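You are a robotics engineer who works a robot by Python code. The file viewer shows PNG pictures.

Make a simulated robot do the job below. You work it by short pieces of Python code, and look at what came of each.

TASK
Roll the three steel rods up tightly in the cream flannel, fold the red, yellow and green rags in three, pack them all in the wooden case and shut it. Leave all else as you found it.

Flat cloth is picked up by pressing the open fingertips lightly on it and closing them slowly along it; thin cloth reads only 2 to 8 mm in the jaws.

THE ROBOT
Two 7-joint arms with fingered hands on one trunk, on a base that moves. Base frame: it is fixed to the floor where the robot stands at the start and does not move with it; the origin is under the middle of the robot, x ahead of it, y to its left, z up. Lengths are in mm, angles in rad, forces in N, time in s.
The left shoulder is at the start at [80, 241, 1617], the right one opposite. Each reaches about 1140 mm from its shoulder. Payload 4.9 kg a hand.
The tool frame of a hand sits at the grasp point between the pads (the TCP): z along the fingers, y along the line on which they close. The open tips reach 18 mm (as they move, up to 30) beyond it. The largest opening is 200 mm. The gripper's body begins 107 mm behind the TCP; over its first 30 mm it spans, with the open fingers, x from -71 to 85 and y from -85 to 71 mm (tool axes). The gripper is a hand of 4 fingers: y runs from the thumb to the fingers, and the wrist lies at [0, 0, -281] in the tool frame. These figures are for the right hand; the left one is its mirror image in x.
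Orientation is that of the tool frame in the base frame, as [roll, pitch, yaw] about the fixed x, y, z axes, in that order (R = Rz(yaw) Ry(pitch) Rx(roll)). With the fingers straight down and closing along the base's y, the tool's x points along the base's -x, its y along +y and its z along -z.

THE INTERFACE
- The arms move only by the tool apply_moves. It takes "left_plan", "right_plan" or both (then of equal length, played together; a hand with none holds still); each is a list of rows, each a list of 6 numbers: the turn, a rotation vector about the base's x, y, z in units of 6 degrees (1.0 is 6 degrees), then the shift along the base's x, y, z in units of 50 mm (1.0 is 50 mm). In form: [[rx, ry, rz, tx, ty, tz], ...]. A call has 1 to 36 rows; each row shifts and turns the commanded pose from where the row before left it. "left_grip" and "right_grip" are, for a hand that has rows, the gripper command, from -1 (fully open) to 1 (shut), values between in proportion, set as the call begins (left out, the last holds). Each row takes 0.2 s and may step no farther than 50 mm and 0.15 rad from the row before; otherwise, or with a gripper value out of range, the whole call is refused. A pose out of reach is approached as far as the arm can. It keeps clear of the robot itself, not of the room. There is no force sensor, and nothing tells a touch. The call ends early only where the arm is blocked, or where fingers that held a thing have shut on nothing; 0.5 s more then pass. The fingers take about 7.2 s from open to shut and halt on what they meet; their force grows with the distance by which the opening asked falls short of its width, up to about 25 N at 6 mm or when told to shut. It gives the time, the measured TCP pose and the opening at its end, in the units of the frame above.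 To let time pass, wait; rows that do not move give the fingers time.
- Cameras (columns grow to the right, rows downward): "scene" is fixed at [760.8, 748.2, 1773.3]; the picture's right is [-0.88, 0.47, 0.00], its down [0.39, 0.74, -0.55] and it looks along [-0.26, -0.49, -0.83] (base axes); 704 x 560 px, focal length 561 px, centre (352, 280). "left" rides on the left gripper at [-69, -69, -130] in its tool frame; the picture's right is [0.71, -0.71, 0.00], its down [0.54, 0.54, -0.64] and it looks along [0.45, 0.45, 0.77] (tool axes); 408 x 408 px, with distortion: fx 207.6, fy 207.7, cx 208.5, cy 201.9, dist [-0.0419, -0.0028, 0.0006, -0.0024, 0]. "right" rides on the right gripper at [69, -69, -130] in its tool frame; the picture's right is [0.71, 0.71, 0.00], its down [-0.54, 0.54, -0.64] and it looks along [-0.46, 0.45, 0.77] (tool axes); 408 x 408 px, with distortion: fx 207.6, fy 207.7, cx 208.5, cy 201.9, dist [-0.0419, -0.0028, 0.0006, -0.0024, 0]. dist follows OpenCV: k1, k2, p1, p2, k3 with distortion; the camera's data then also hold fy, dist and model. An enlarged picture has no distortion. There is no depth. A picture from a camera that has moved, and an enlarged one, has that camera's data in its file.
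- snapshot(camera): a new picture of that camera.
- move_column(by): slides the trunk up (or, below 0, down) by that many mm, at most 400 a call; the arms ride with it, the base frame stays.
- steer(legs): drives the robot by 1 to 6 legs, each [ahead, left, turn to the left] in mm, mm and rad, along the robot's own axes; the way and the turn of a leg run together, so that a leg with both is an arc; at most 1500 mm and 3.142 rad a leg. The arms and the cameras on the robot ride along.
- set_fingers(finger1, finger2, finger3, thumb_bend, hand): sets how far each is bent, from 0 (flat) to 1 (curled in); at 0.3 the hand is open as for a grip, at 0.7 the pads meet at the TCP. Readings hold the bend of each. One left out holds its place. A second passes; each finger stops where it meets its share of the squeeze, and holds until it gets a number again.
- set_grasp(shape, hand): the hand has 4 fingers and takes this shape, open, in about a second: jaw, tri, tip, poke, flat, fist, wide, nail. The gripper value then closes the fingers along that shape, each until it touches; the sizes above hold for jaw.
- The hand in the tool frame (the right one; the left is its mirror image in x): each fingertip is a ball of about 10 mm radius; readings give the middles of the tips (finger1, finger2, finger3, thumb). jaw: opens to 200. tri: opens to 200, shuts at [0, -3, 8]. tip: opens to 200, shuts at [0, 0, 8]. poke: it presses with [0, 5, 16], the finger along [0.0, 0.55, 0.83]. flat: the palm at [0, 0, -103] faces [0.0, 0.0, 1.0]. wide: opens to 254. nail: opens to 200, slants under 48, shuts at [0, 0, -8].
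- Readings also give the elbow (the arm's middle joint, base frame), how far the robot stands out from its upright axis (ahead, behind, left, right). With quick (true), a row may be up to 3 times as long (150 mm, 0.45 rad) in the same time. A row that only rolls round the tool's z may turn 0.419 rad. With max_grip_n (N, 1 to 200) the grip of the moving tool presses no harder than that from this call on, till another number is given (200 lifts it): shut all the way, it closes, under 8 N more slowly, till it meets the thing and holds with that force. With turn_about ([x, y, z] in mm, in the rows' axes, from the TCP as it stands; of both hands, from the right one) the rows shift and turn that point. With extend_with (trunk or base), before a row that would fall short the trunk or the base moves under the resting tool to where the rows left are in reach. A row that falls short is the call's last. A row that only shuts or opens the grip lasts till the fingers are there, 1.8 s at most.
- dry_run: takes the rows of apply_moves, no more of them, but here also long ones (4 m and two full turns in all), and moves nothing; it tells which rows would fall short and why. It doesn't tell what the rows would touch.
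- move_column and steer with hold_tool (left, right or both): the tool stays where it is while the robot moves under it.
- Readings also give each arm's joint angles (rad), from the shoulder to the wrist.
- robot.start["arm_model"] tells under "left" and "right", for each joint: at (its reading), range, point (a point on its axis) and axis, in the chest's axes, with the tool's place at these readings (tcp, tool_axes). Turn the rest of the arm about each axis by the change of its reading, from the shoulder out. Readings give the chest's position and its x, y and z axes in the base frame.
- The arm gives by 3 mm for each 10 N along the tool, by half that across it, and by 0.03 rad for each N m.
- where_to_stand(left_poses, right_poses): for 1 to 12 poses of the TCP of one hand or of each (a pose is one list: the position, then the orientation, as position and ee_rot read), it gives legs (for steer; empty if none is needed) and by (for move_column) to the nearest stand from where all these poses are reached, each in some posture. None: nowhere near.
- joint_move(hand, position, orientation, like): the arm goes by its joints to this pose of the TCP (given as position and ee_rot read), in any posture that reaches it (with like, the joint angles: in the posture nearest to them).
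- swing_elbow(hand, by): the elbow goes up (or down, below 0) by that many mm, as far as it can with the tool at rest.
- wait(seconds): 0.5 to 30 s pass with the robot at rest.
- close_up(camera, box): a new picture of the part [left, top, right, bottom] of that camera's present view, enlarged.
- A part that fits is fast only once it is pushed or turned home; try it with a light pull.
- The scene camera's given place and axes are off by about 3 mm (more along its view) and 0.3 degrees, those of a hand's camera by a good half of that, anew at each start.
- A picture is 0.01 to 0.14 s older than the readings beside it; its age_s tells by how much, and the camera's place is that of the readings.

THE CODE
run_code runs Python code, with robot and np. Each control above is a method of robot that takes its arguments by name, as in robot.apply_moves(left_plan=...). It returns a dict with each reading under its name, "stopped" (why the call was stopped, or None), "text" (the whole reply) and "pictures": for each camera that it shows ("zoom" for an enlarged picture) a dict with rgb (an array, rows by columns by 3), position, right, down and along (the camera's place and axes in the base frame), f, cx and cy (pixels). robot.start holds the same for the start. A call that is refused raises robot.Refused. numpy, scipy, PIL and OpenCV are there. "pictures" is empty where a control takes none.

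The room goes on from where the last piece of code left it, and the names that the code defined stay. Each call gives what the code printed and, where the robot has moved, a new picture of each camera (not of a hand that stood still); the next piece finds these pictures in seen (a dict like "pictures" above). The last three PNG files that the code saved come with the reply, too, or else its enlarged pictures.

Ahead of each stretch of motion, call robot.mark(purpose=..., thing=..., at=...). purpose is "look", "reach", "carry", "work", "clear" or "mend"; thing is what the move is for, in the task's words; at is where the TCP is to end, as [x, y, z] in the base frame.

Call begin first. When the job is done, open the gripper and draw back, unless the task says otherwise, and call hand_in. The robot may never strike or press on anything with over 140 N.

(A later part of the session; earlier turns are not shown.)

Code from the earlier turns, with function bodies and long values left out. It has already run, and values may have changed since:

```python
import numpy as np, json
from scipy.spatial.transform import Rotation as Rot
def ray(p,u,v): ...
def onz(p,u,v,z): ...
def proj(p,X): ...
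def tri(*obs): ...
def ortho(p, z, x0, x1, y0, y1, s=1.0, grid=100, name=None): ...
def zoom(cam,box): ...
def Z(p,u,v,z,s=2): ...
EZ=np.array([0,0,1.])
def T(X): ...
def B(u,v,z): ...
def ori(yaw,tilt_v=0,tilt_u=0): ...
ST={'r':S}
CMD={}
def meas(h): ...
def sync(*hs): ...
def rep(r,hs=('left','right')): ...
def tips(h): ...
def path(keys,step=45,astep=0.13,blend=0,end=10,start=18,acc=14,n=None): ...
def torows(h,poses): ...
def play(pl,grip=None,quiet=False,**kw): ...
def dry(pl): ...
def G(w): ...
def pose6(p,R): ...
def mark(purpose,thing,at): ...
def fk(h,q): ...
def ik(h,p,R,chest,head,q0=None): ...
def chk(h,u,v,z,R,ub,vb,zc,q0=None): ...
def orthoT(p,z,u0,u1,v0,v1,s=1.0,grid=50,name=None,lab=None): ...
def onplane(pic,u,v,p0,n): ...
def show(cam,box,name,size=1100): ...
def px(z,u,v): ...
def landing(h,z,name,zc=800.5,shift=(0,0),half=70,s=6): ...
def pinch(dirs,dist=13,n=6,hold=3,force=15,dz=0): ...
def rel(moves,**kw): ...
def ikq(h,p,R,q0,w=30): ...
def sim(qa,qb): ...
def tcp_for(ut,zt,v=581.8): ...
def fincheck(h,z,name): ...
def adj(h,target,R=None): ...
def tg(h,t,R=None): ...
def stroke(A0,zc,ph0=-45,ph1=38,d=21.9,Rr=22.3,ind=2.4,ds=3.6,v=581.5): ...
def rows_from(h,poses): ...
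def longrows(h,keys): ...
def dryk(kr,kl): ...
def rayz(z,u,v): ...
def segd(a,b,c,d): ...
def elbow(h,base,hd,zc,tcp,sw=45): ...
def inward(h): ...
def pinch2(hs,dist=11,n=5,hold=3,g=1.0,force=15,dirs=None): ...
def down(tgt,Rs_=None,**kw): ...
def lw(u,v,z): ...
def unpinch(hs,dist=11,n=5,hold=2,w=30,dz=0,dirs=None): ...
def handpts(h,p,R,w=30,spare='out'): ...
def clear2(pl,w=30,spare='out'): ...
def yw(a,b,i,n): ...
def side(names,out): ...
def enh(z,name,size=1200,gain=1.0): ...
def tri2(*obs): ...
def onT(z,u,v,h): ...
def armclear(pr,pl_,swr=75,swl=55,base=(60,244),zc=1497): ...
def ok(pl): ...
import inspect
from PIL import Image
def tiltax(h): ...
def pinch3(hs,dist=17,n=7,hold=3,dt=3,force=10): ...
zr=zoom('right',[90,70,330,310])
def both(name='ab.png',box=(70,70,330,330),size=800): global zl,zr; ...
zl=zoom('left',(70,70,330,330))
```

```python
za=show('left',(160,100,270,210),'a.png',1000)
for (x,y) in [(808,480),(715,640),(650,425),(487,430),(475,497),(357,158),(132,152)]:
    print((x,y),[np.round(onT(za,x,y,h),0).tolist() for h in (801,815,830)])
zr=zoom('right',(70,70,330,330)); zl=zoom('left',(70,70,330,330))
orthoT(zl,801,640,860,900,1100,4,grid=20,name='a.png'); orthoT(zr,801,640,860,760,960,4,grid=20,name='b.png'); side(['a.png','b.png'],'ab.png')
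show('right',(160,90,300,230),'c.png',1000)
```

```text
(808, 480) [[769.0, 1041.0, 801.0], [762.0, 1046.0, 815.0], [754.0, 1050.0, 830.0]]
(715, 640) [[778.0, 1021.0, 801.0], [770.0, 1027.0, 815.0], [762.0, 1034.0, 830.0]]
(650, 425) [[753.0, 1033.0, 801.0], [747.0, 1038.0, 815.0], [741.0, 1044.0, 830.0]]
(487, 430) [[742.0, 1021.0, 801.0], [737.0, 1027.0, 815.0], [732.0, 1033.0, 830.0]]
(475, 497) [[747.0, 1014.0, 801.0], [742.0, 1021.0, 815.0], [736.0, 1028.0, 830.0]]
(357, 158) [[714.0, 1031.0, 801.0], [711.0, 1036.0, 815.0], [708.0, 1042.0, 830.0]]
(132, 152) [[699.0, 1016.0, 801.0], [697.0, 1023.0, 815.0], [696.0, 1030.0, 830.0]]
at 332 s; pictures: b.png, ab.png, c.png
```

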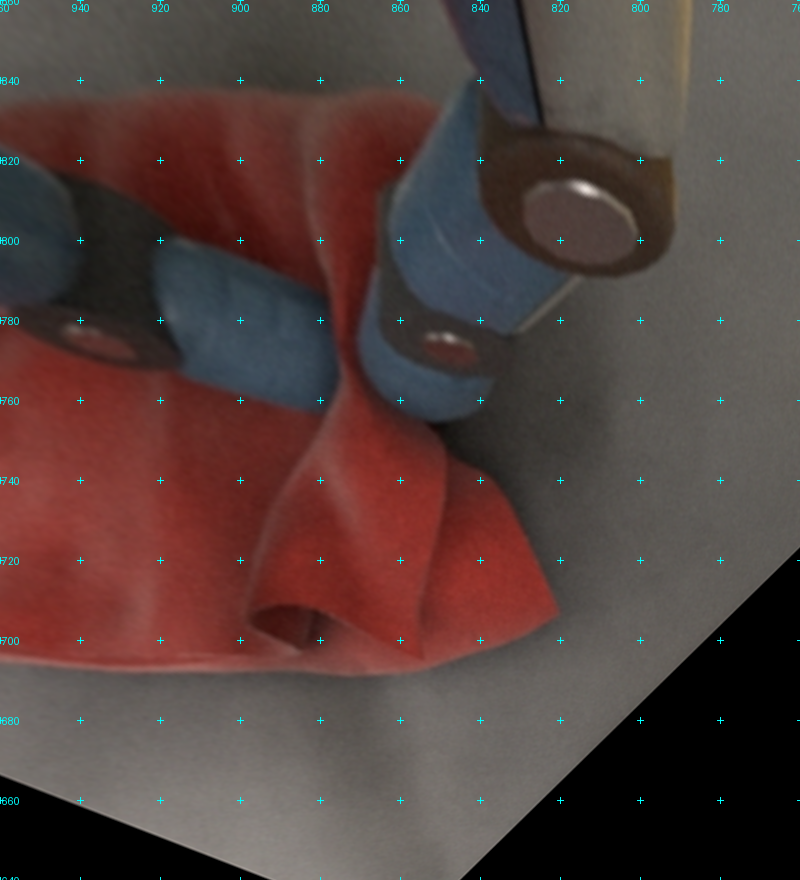

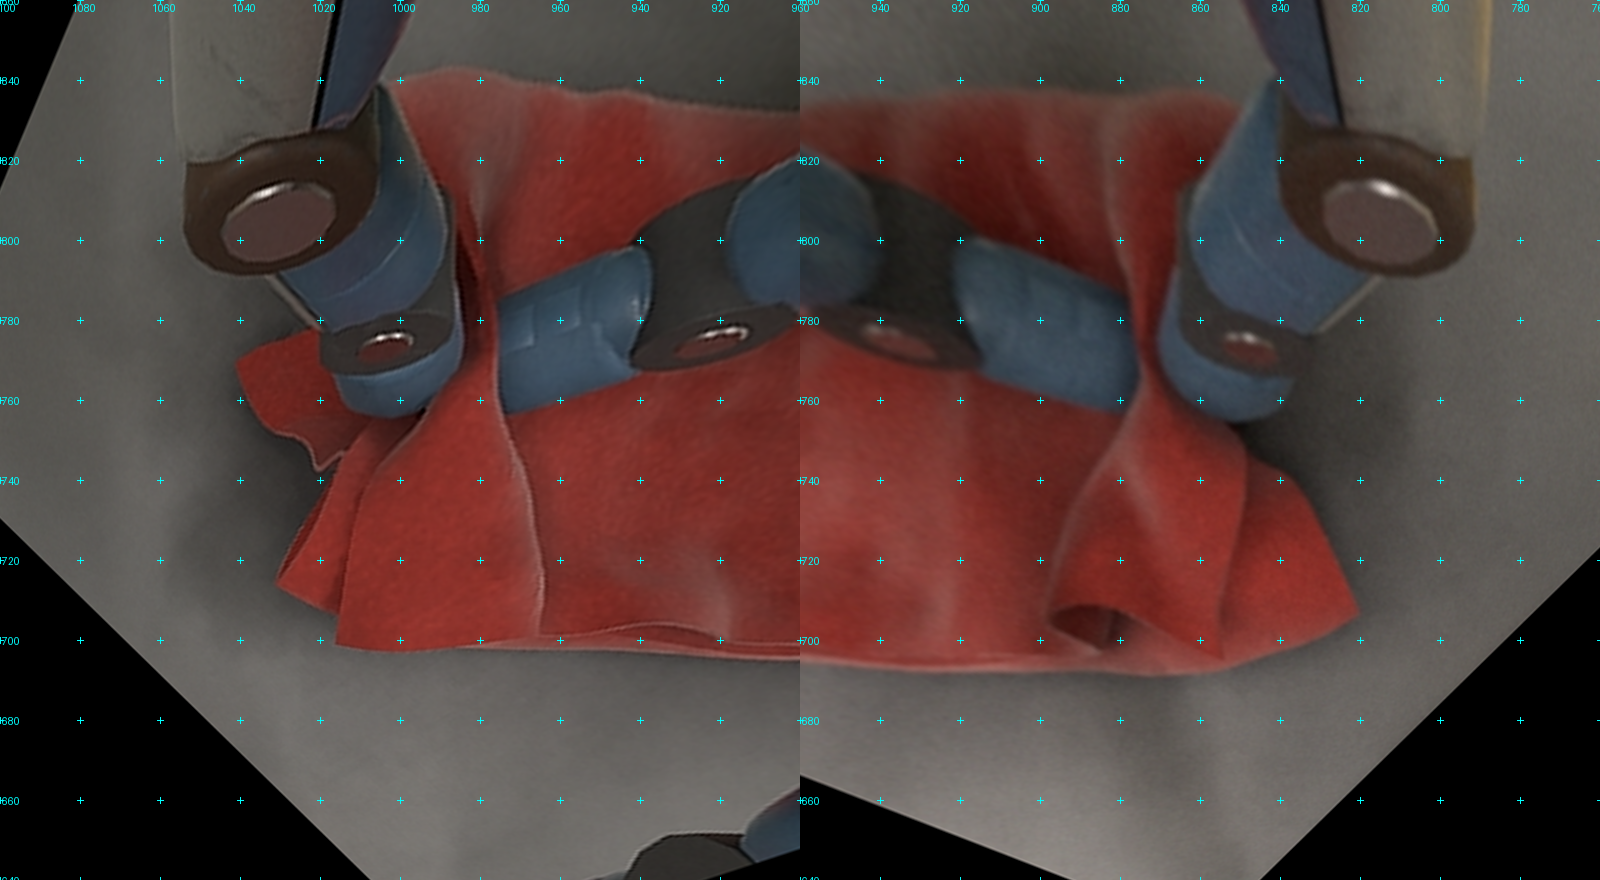

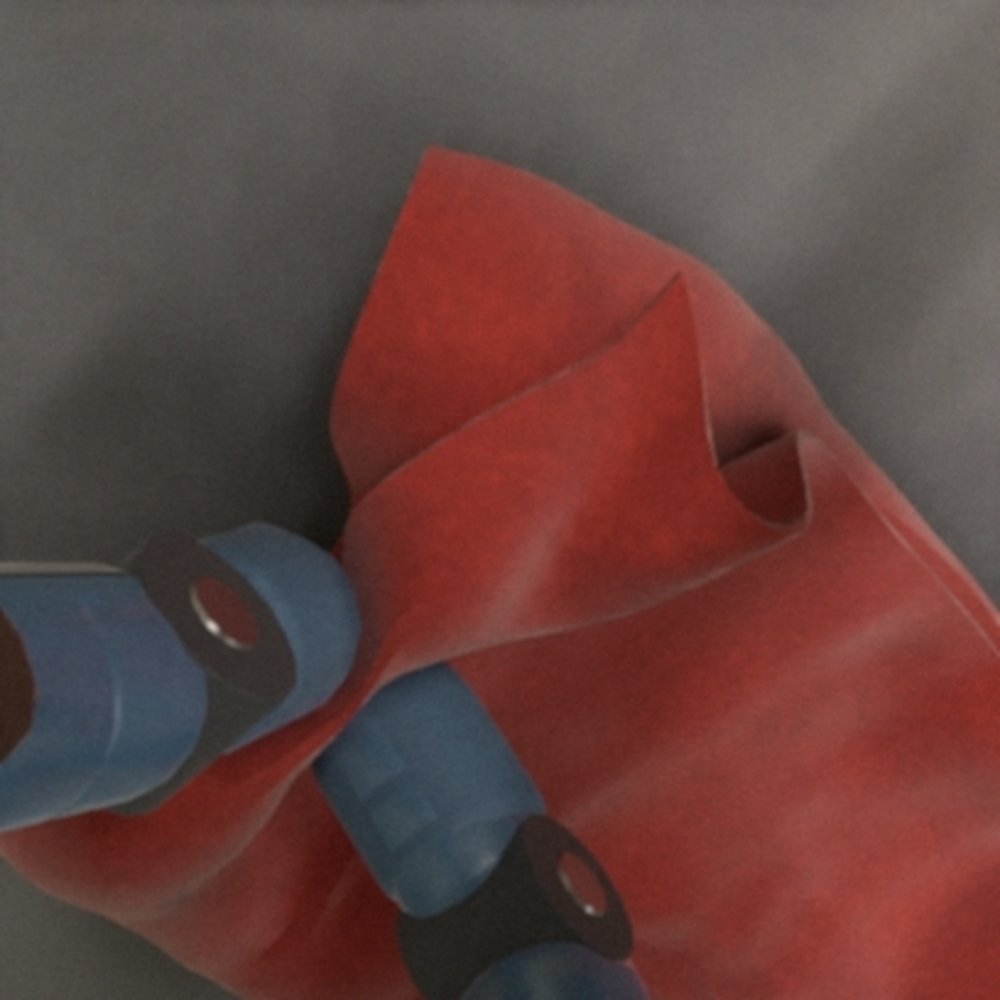

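```python
r=play(rel({'left':[(0,0,60)],'right':[(0,0,60)]},n=4))
both(box=(90,70,330,310))
za=show('left',(160,100,290,230),'a.png',1000)
```

```text
left t=333.6 T [ 747.8 1013.4  911. ] err [-0.2  1.3  0.5] rot err 0.1 w 0.0 tip bend [0.26, 0.69, 0.26, 0.7] q [0.483, 1.37, -2.026, 1.384, 1.503, -1.004, -0.63]
right t=333.6 T [748.4 842.1 910.3] err [-0.3  1.5 -0.6] rot err 0.1 w 1.6 tip bend [0.26, 0.7, 0.26, 0.7] q [0.466, 1.262, -1.883, 1.358, 1.377, -1.124, -0.6]
at 334 s; pictures: scene, right, left, ab.png, a.png
```

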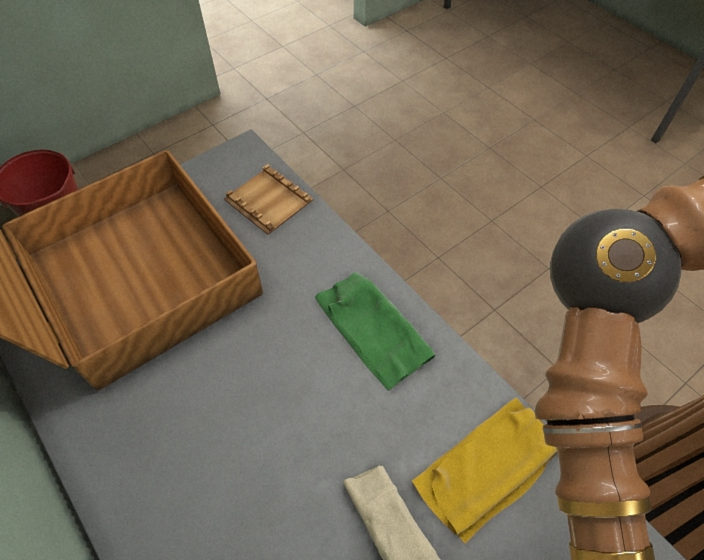

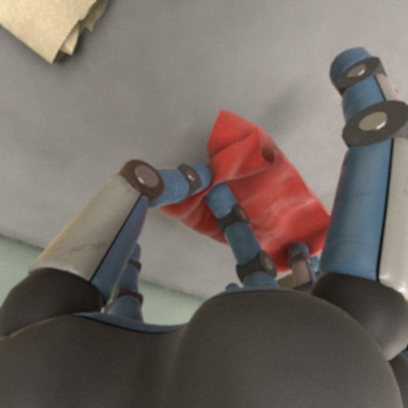

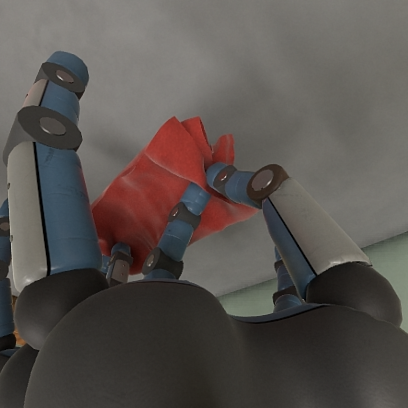

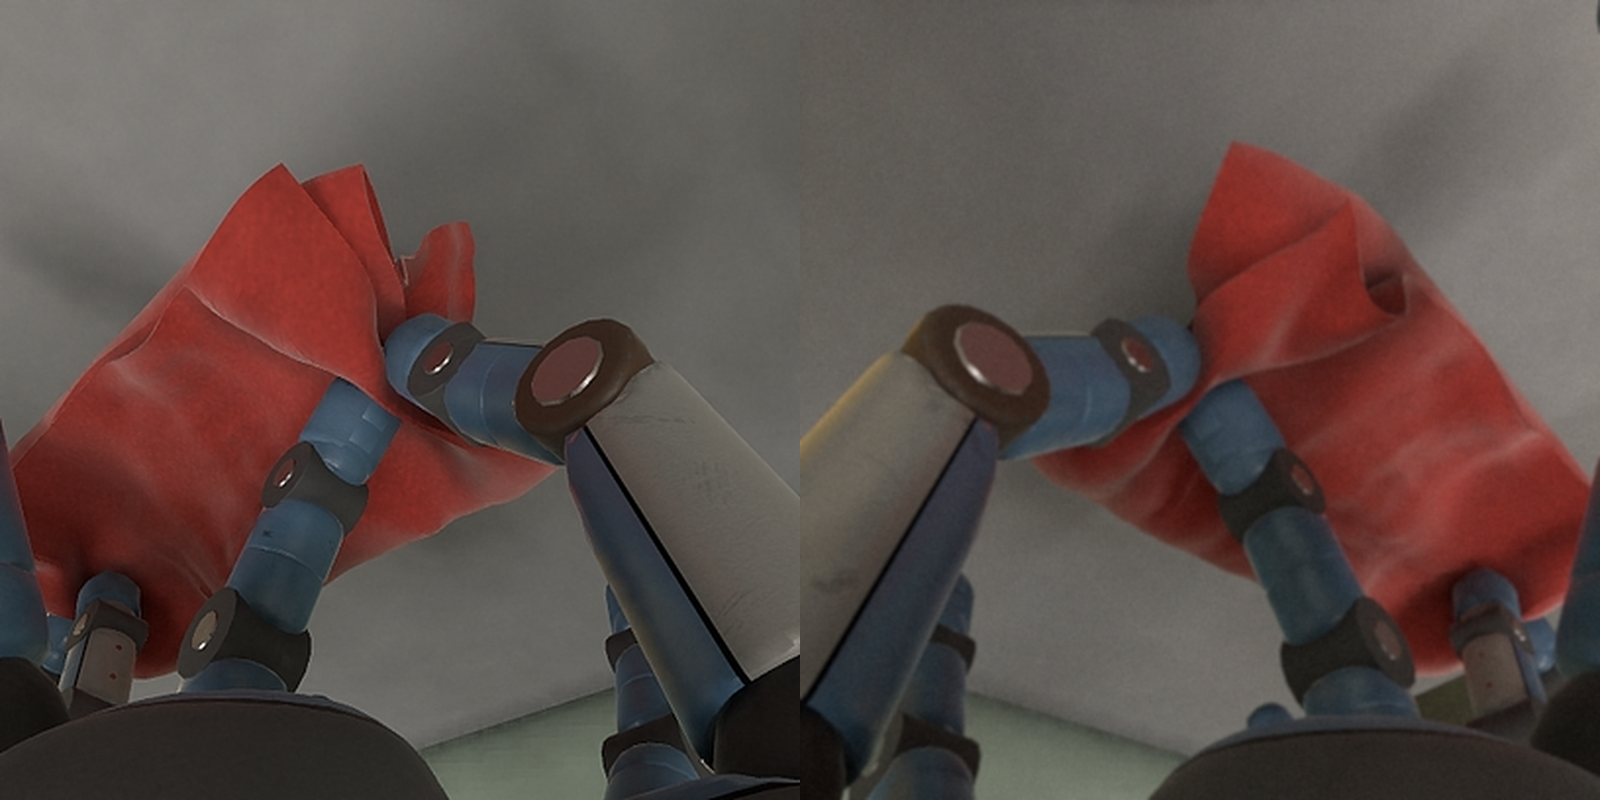

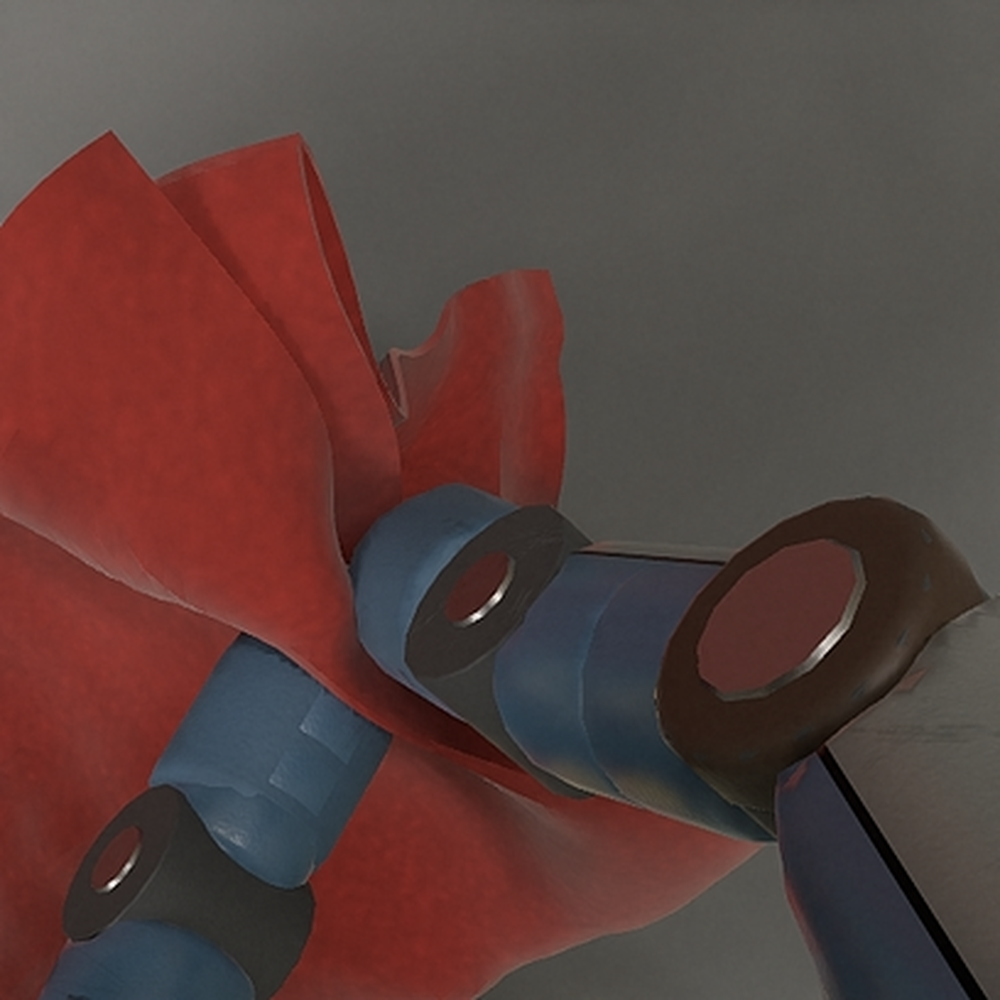

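```python
zs=robot.snapshot(camera='scene')['pictures']['scene']; zs['k']=2
for nm,(x,y,h) in {'wall corner':(438,190,0),'wall2':(170,330,0),'pillar':(735,50,0),'table corner':(503,260,800),'bucket rim':(75,350,280)}.items(): print(nm,np.round(onT(zs,x,y,h)))
r=ST['r']; print(r['stands out'], r['chest position'], np.round(T(np.array(r['left_elbow']))), np.round(T(np.array(r['right_elbow']))), r['robot x, y, heading'], T(np.r_[r['robot x, y, heading'][:2],0]))
```

```text
wall corner [    5. -1574.    -0.]
wall2 [  711. -1523.     0.]
pillar [ -931. -1589.     0.]
table corner [ 404. -422.  800.]
bucket rim [  895. -1245.   280.]
[850.0, 300.0, 500.0, 480.0] [-125.9, 899.4, 1496.4] [ 502. 1320. 1389.] [ 499.  515. 1348.] [-132.7, 897.1, 0.173] [ 23.9 906.5   0. ]
at 334 s; pictures: none, as the robot has not moved
```

```python
mark('carry','red rag',B(826,-272,830))
r=play(rel({'left':[(25,0,92)],'right':[(25,0,92)]}),quiet=True)
r=robot.steer(legs=[[41,-1114,0]]); ST['r']=r; print(r['stopped'], r['robot x, y, heading'], T(np.r_[r['robot x, y, heading'][:2],0]))
sync('left','right')
for h in ('left','right'): print(h,np.round(T(meas(h)[0]),1),r[h+'_bend'],r[h+'_grip_width'])
zs=show('scene',(0,100,330,400),'a.png',1200)
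```

```text
None [104.7, -192.9, 0.183] [  69.9 -208.1    0. ]
left [ 821.2 -103.1 1002.5] [0.26, 0.69, 0.26, 0.7] 0.0
right [ 822.2 -274.2 1002.7] [0.26, 0.7, 0.26, 0.7] 1.6
at 341 s; pictures: scene, right, left, a.png
```

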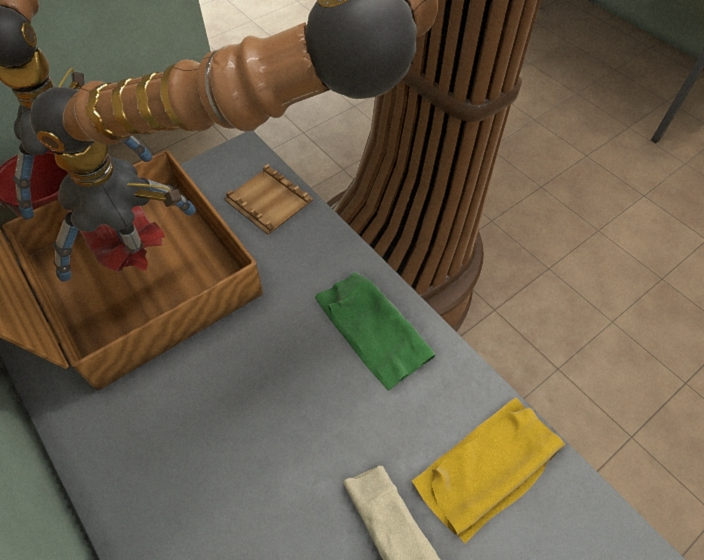

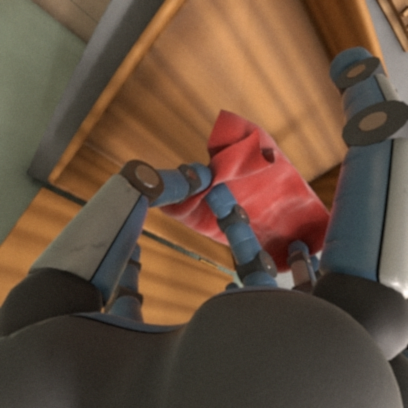

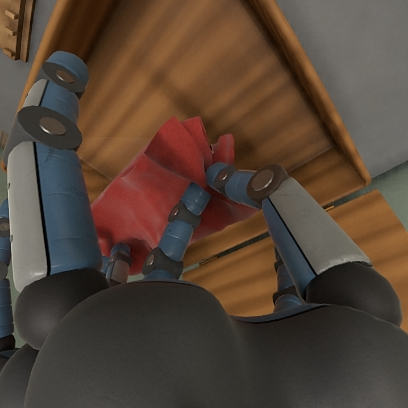

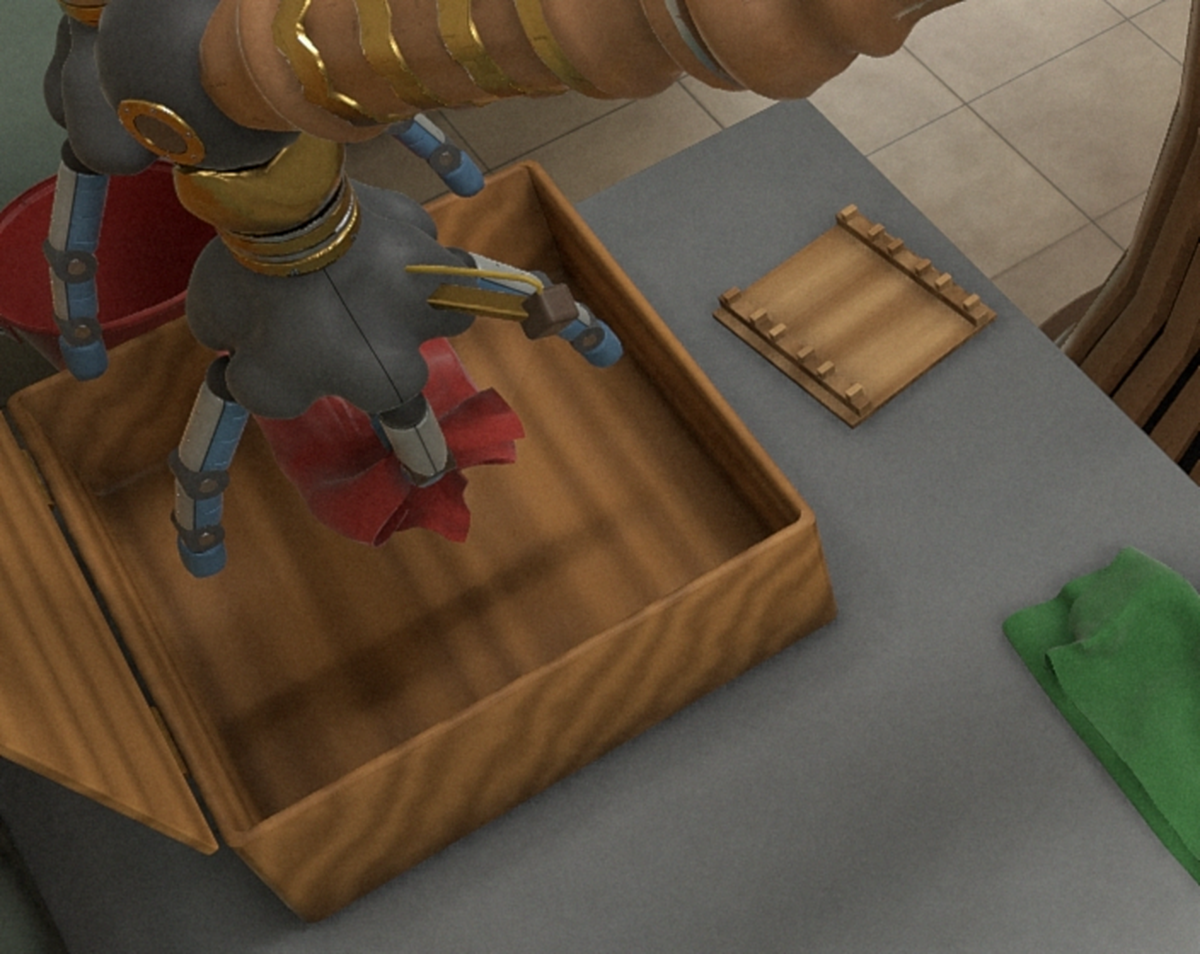

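```python
zs=show('scene',(70,190,180,290),'a.png',1000)
PL=robot.snapshot(camera='left')['pictures']['left']; PR=robot.snapshot(camera='right')['pictures']['right']
orthoT(PL,907,600,1060,-420,60,2,grid=20,name='b.png'); orthoT(PR,907,600,1060,-420,60,2,grid=20,name='c.png')
```

```text
at 341 s; pictures: a.png, b.png, c.png
```

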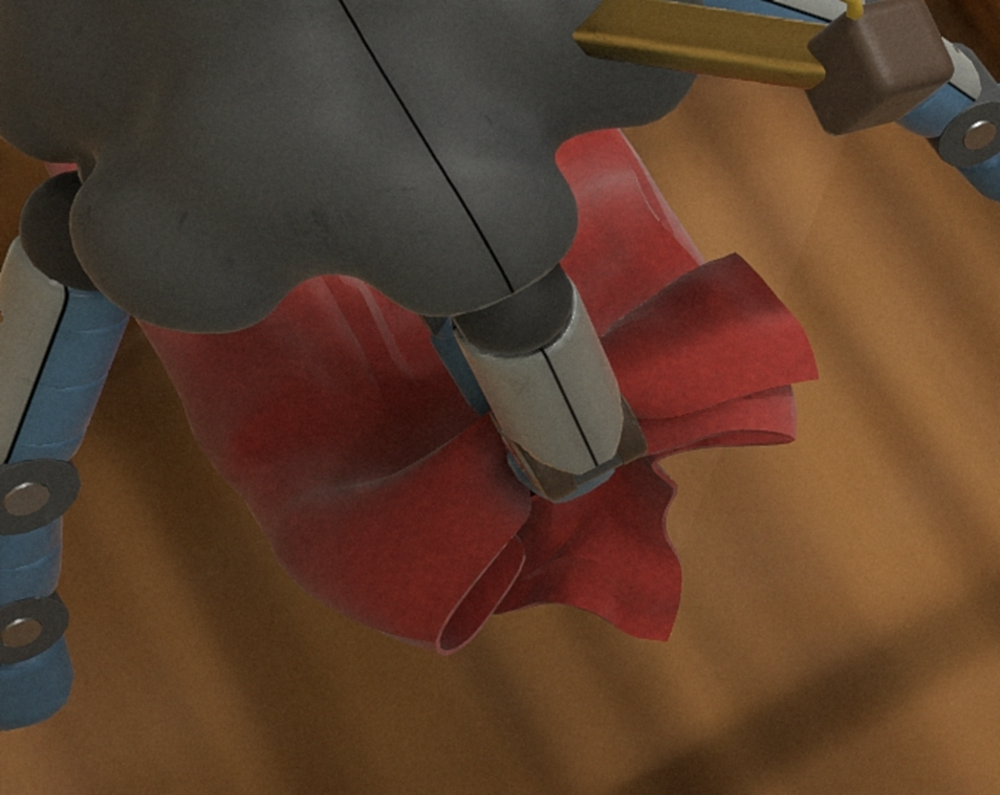

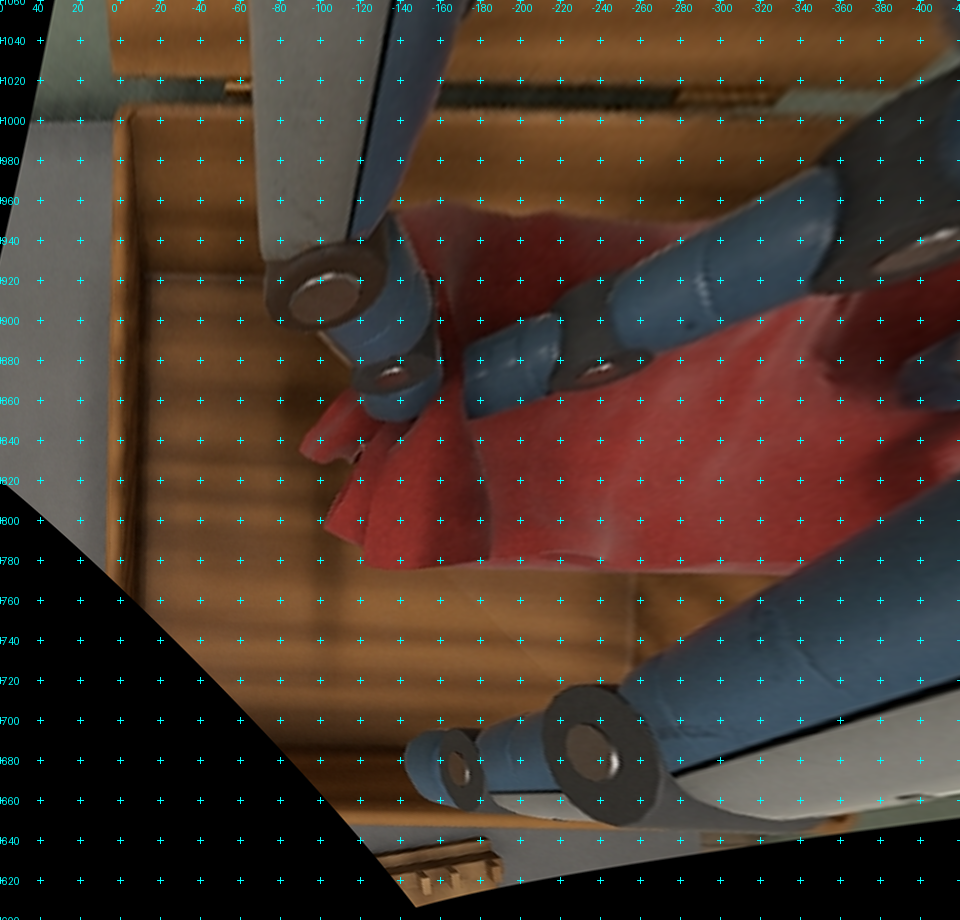

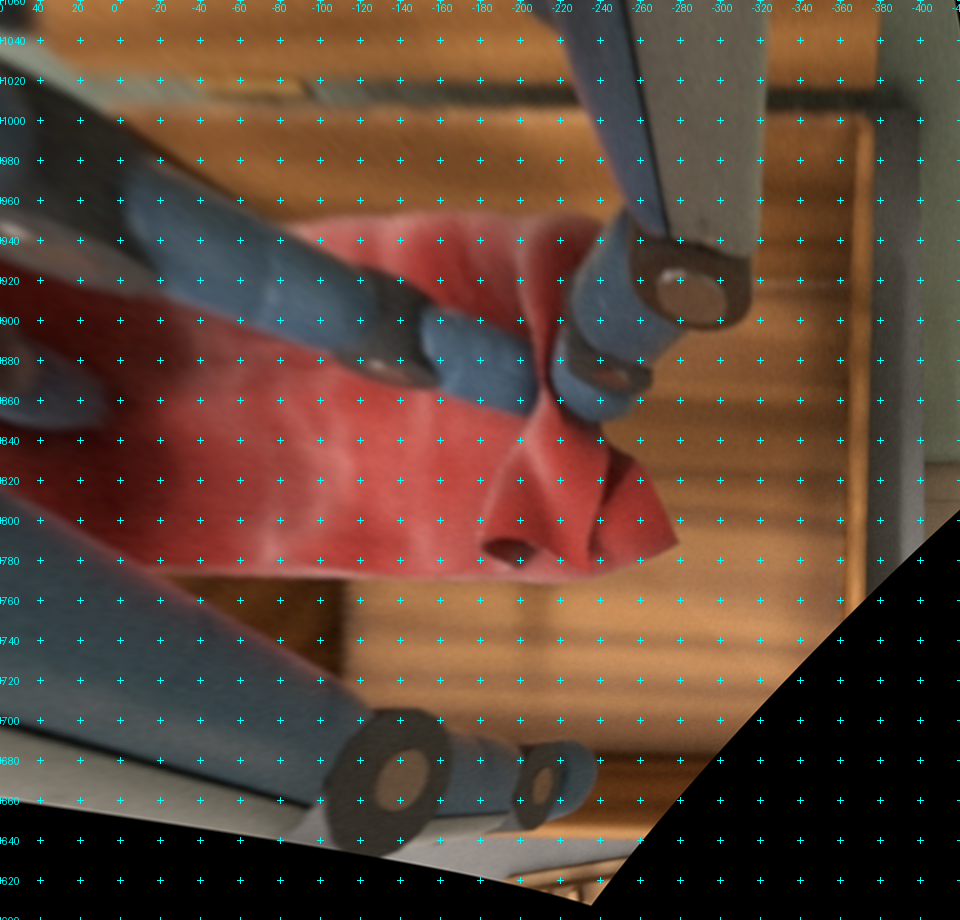

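```python
za=show('left',(160,100,290,230),'b.png',1000)
print(tri2((zs,669,640),(za,549,270)), tri2((zs,794,440),(za,300,133)), tri2((zs,817,379),(za,111,130)))
print(np.round(tips('left'),1))
show('right',(160,90,330,260),'c.png',900)
```

```text
(array([820.8, -77.8, 939.5]), [2.1, 2.1]) (array([778.3, -70.8, 986.9]), [2.1, 2.1]) (array([766.5, -82.7, 987.3]), [2.1, 2.1])
[[ 705.3 -103.9  995.2]
 [ 821.7 -114.3  994. ]
 [ 936.6 -103.4  996.2]
 [ 820.9  -94.6  992.3]]
at 341 s; pictures: b.png, c.png
```

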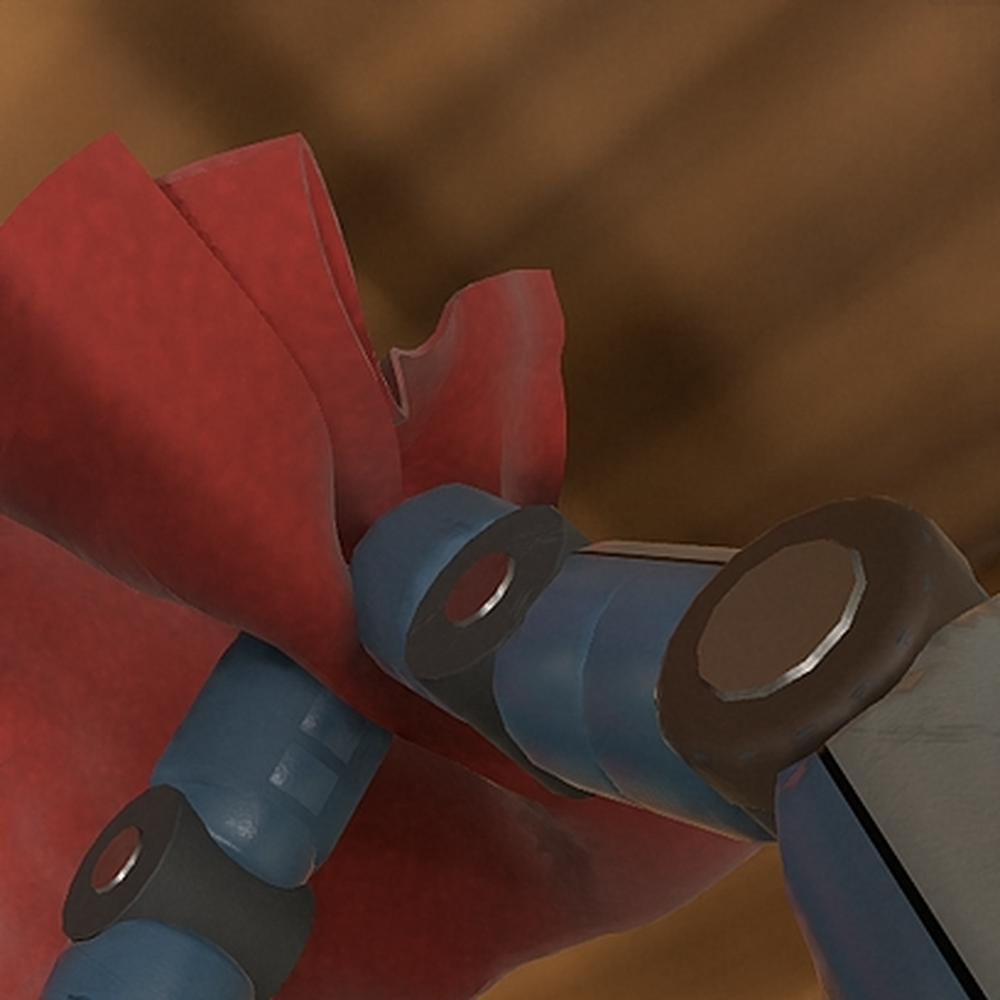

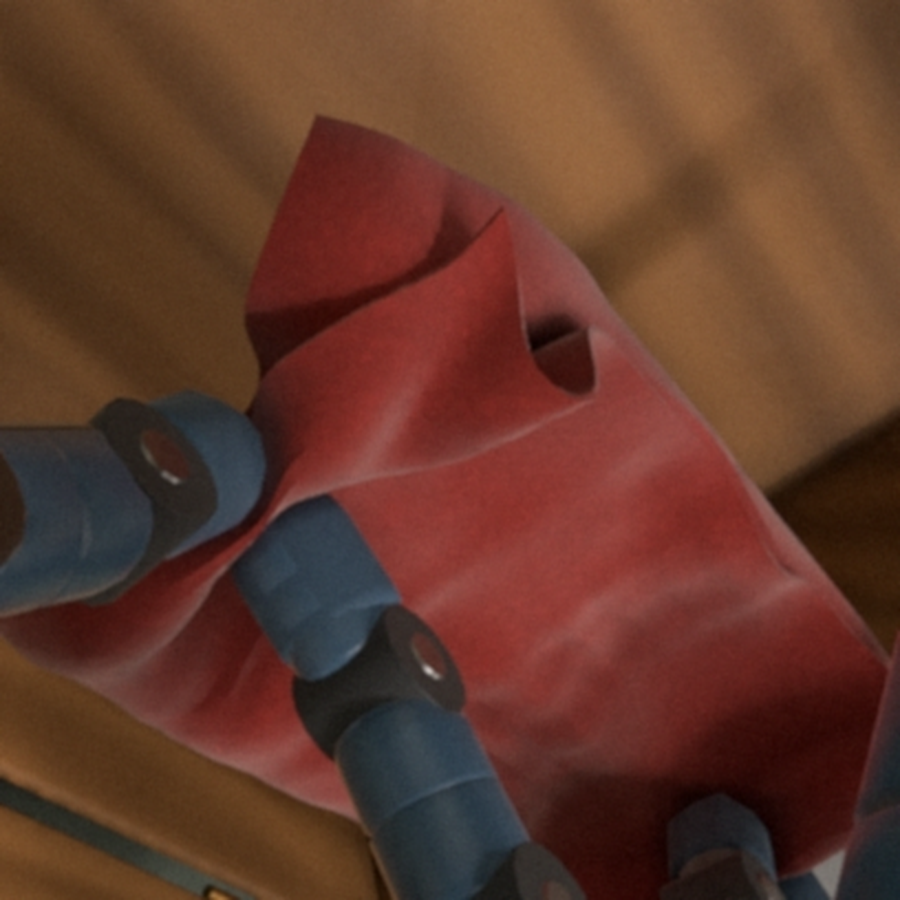

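```python
VC=-183.7
pL=T(meas('left')[0]); pR=T(meas('right')[0]); hs_=(pL[1]-pR[1])/2
def keys2(pts,hs_,du=1.6):
    return {'left':[adj('left',(u+du,VC+hs_,z)) for u,z in pts],'right':[adj('right',(u-du,VC-hs_,z)) for u,z in pts]}
pl1=path(keys2([(855,915),(861,873)],hs_),blend=10,end=12)
sv=dict(CMD); k2=keys2([(846,863),(832,850),(821,835)],hs_)
for h in pl1: CMD[h]=pl1[h][-1]
pl2=path(k2,step=12,start=10,end=8,blend=3)
CMD.update(sv)
pl={h:pl1[h]+pl2[h] for h in pl1}
print([np.round(T(p)[[0,2]]).tolist() for p,_ in pl['left']], ok(pl))
r=play(pl)
both(box=(90,70,330,310)); zs=show('scene',(40,170,240,370),'a.png',1000)
```

```text
[[827.0, 989.0], [836.0, 966.0], [849.0, 933.0], [858.0, 903.0], [861.0, 882.0], [863.0, 873.0], [856.0, 868.0], [847.0, 863.0], [840.0, 856.0], [833.0, 849.0], [827.0, 840.0], [823.0, 835.0]] True
left t=345.0 T [822.2 -98.8 835.3] err [-0.4 -0.7  0.3] rot err 0.0 w 0.0 tip bend [0.26, 0.69, 0.26, 0.7] q [0.396, 1.25, -2.037, 1.124, 1.534, -0.944, -0.785]
right t=345.0 T [ 819.1 -269.2  835.6] err [-0.3  0.1  0.6] rot err 0.0 w 1.6 tip bend [0.26, 0.7, 0.26, 0.7] q [0.367, 1.152, -1.869, 1.107, 1.375, -1.054, -0.733]
at 345 s; pictures: scene, right, left, ab.png, a.png
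```

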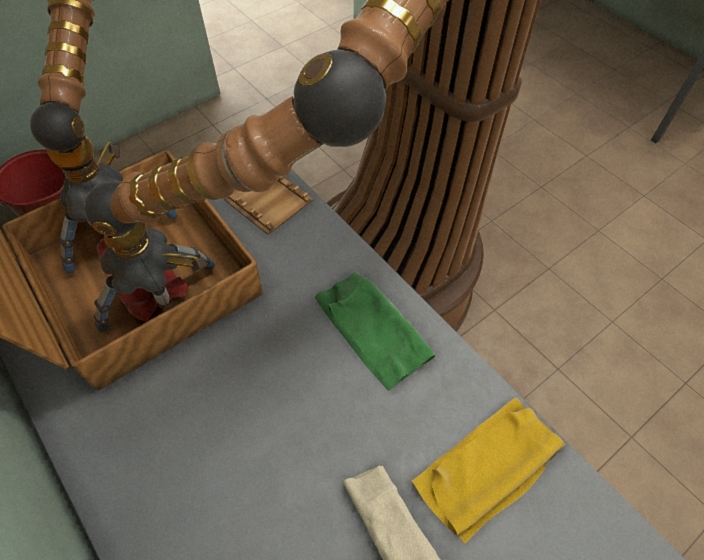

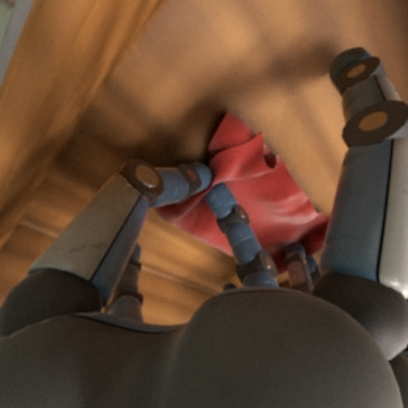

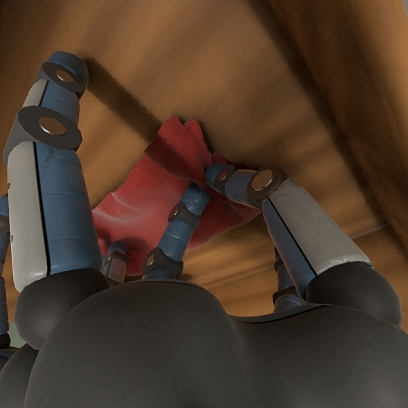

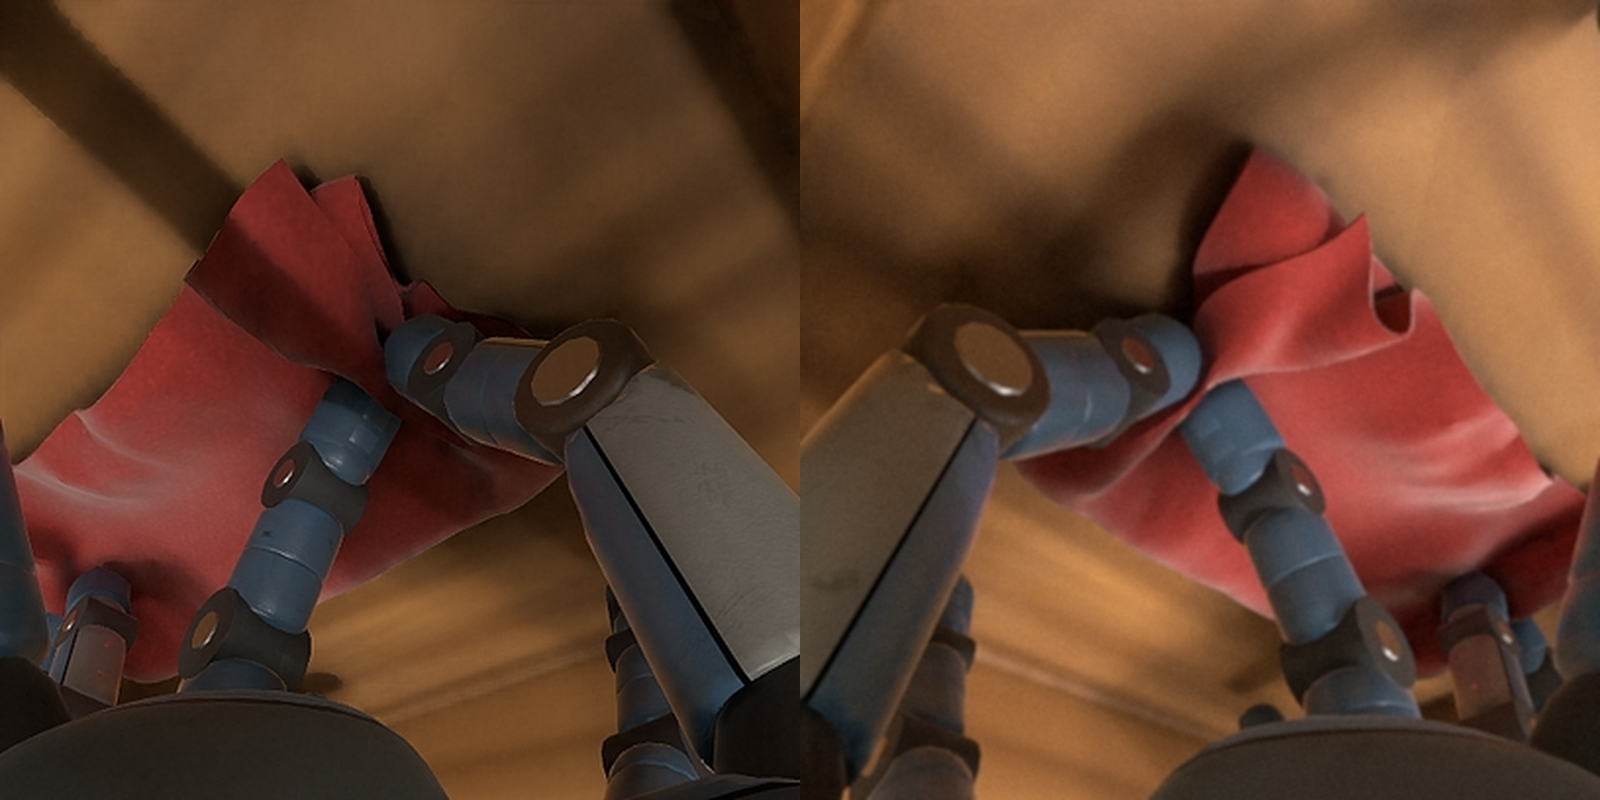

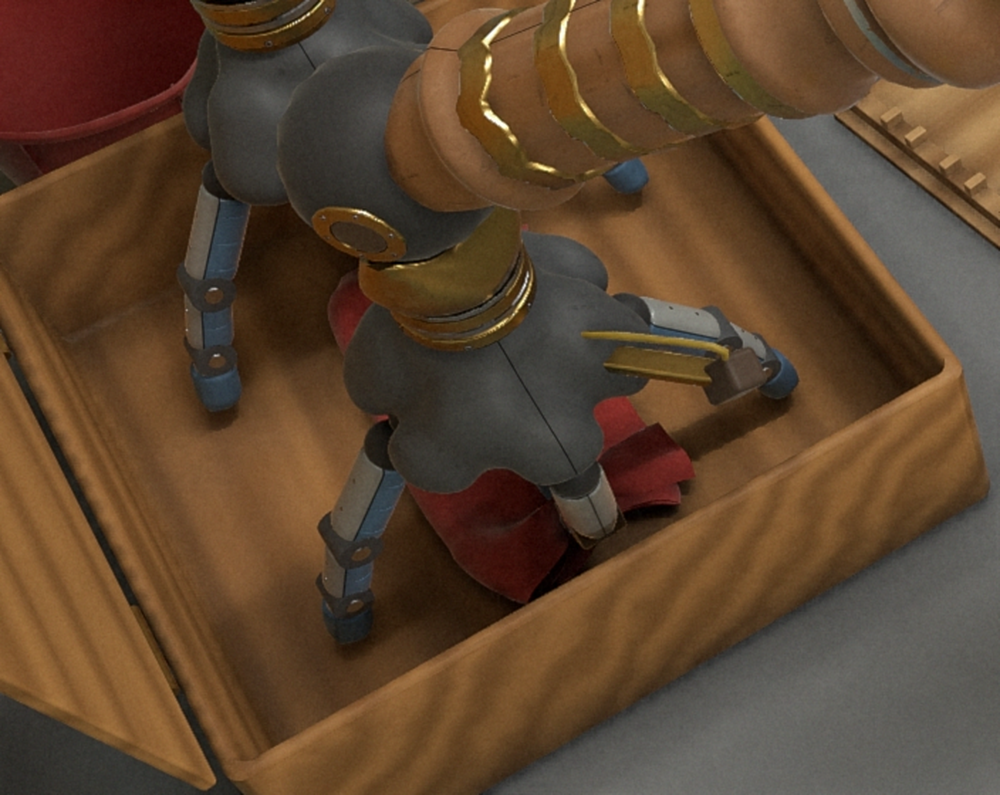

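```python
zl=zoom('left',(50,70,330,350)); zr=zoom('right',(90,70,370,350))
orthoT(zl,815,730,920,-260,-40,4,grid=20,name='a.png'); orthoT(zr,815,730,920,-330,-110,4,grid=20,name='b.png'); side(['a.png','b.png'],'ab.png')
show('left',(80,110,200,240),'c.png',900)
```

```text
at 345 s; pictures: b.png, ab.png, c.png
```

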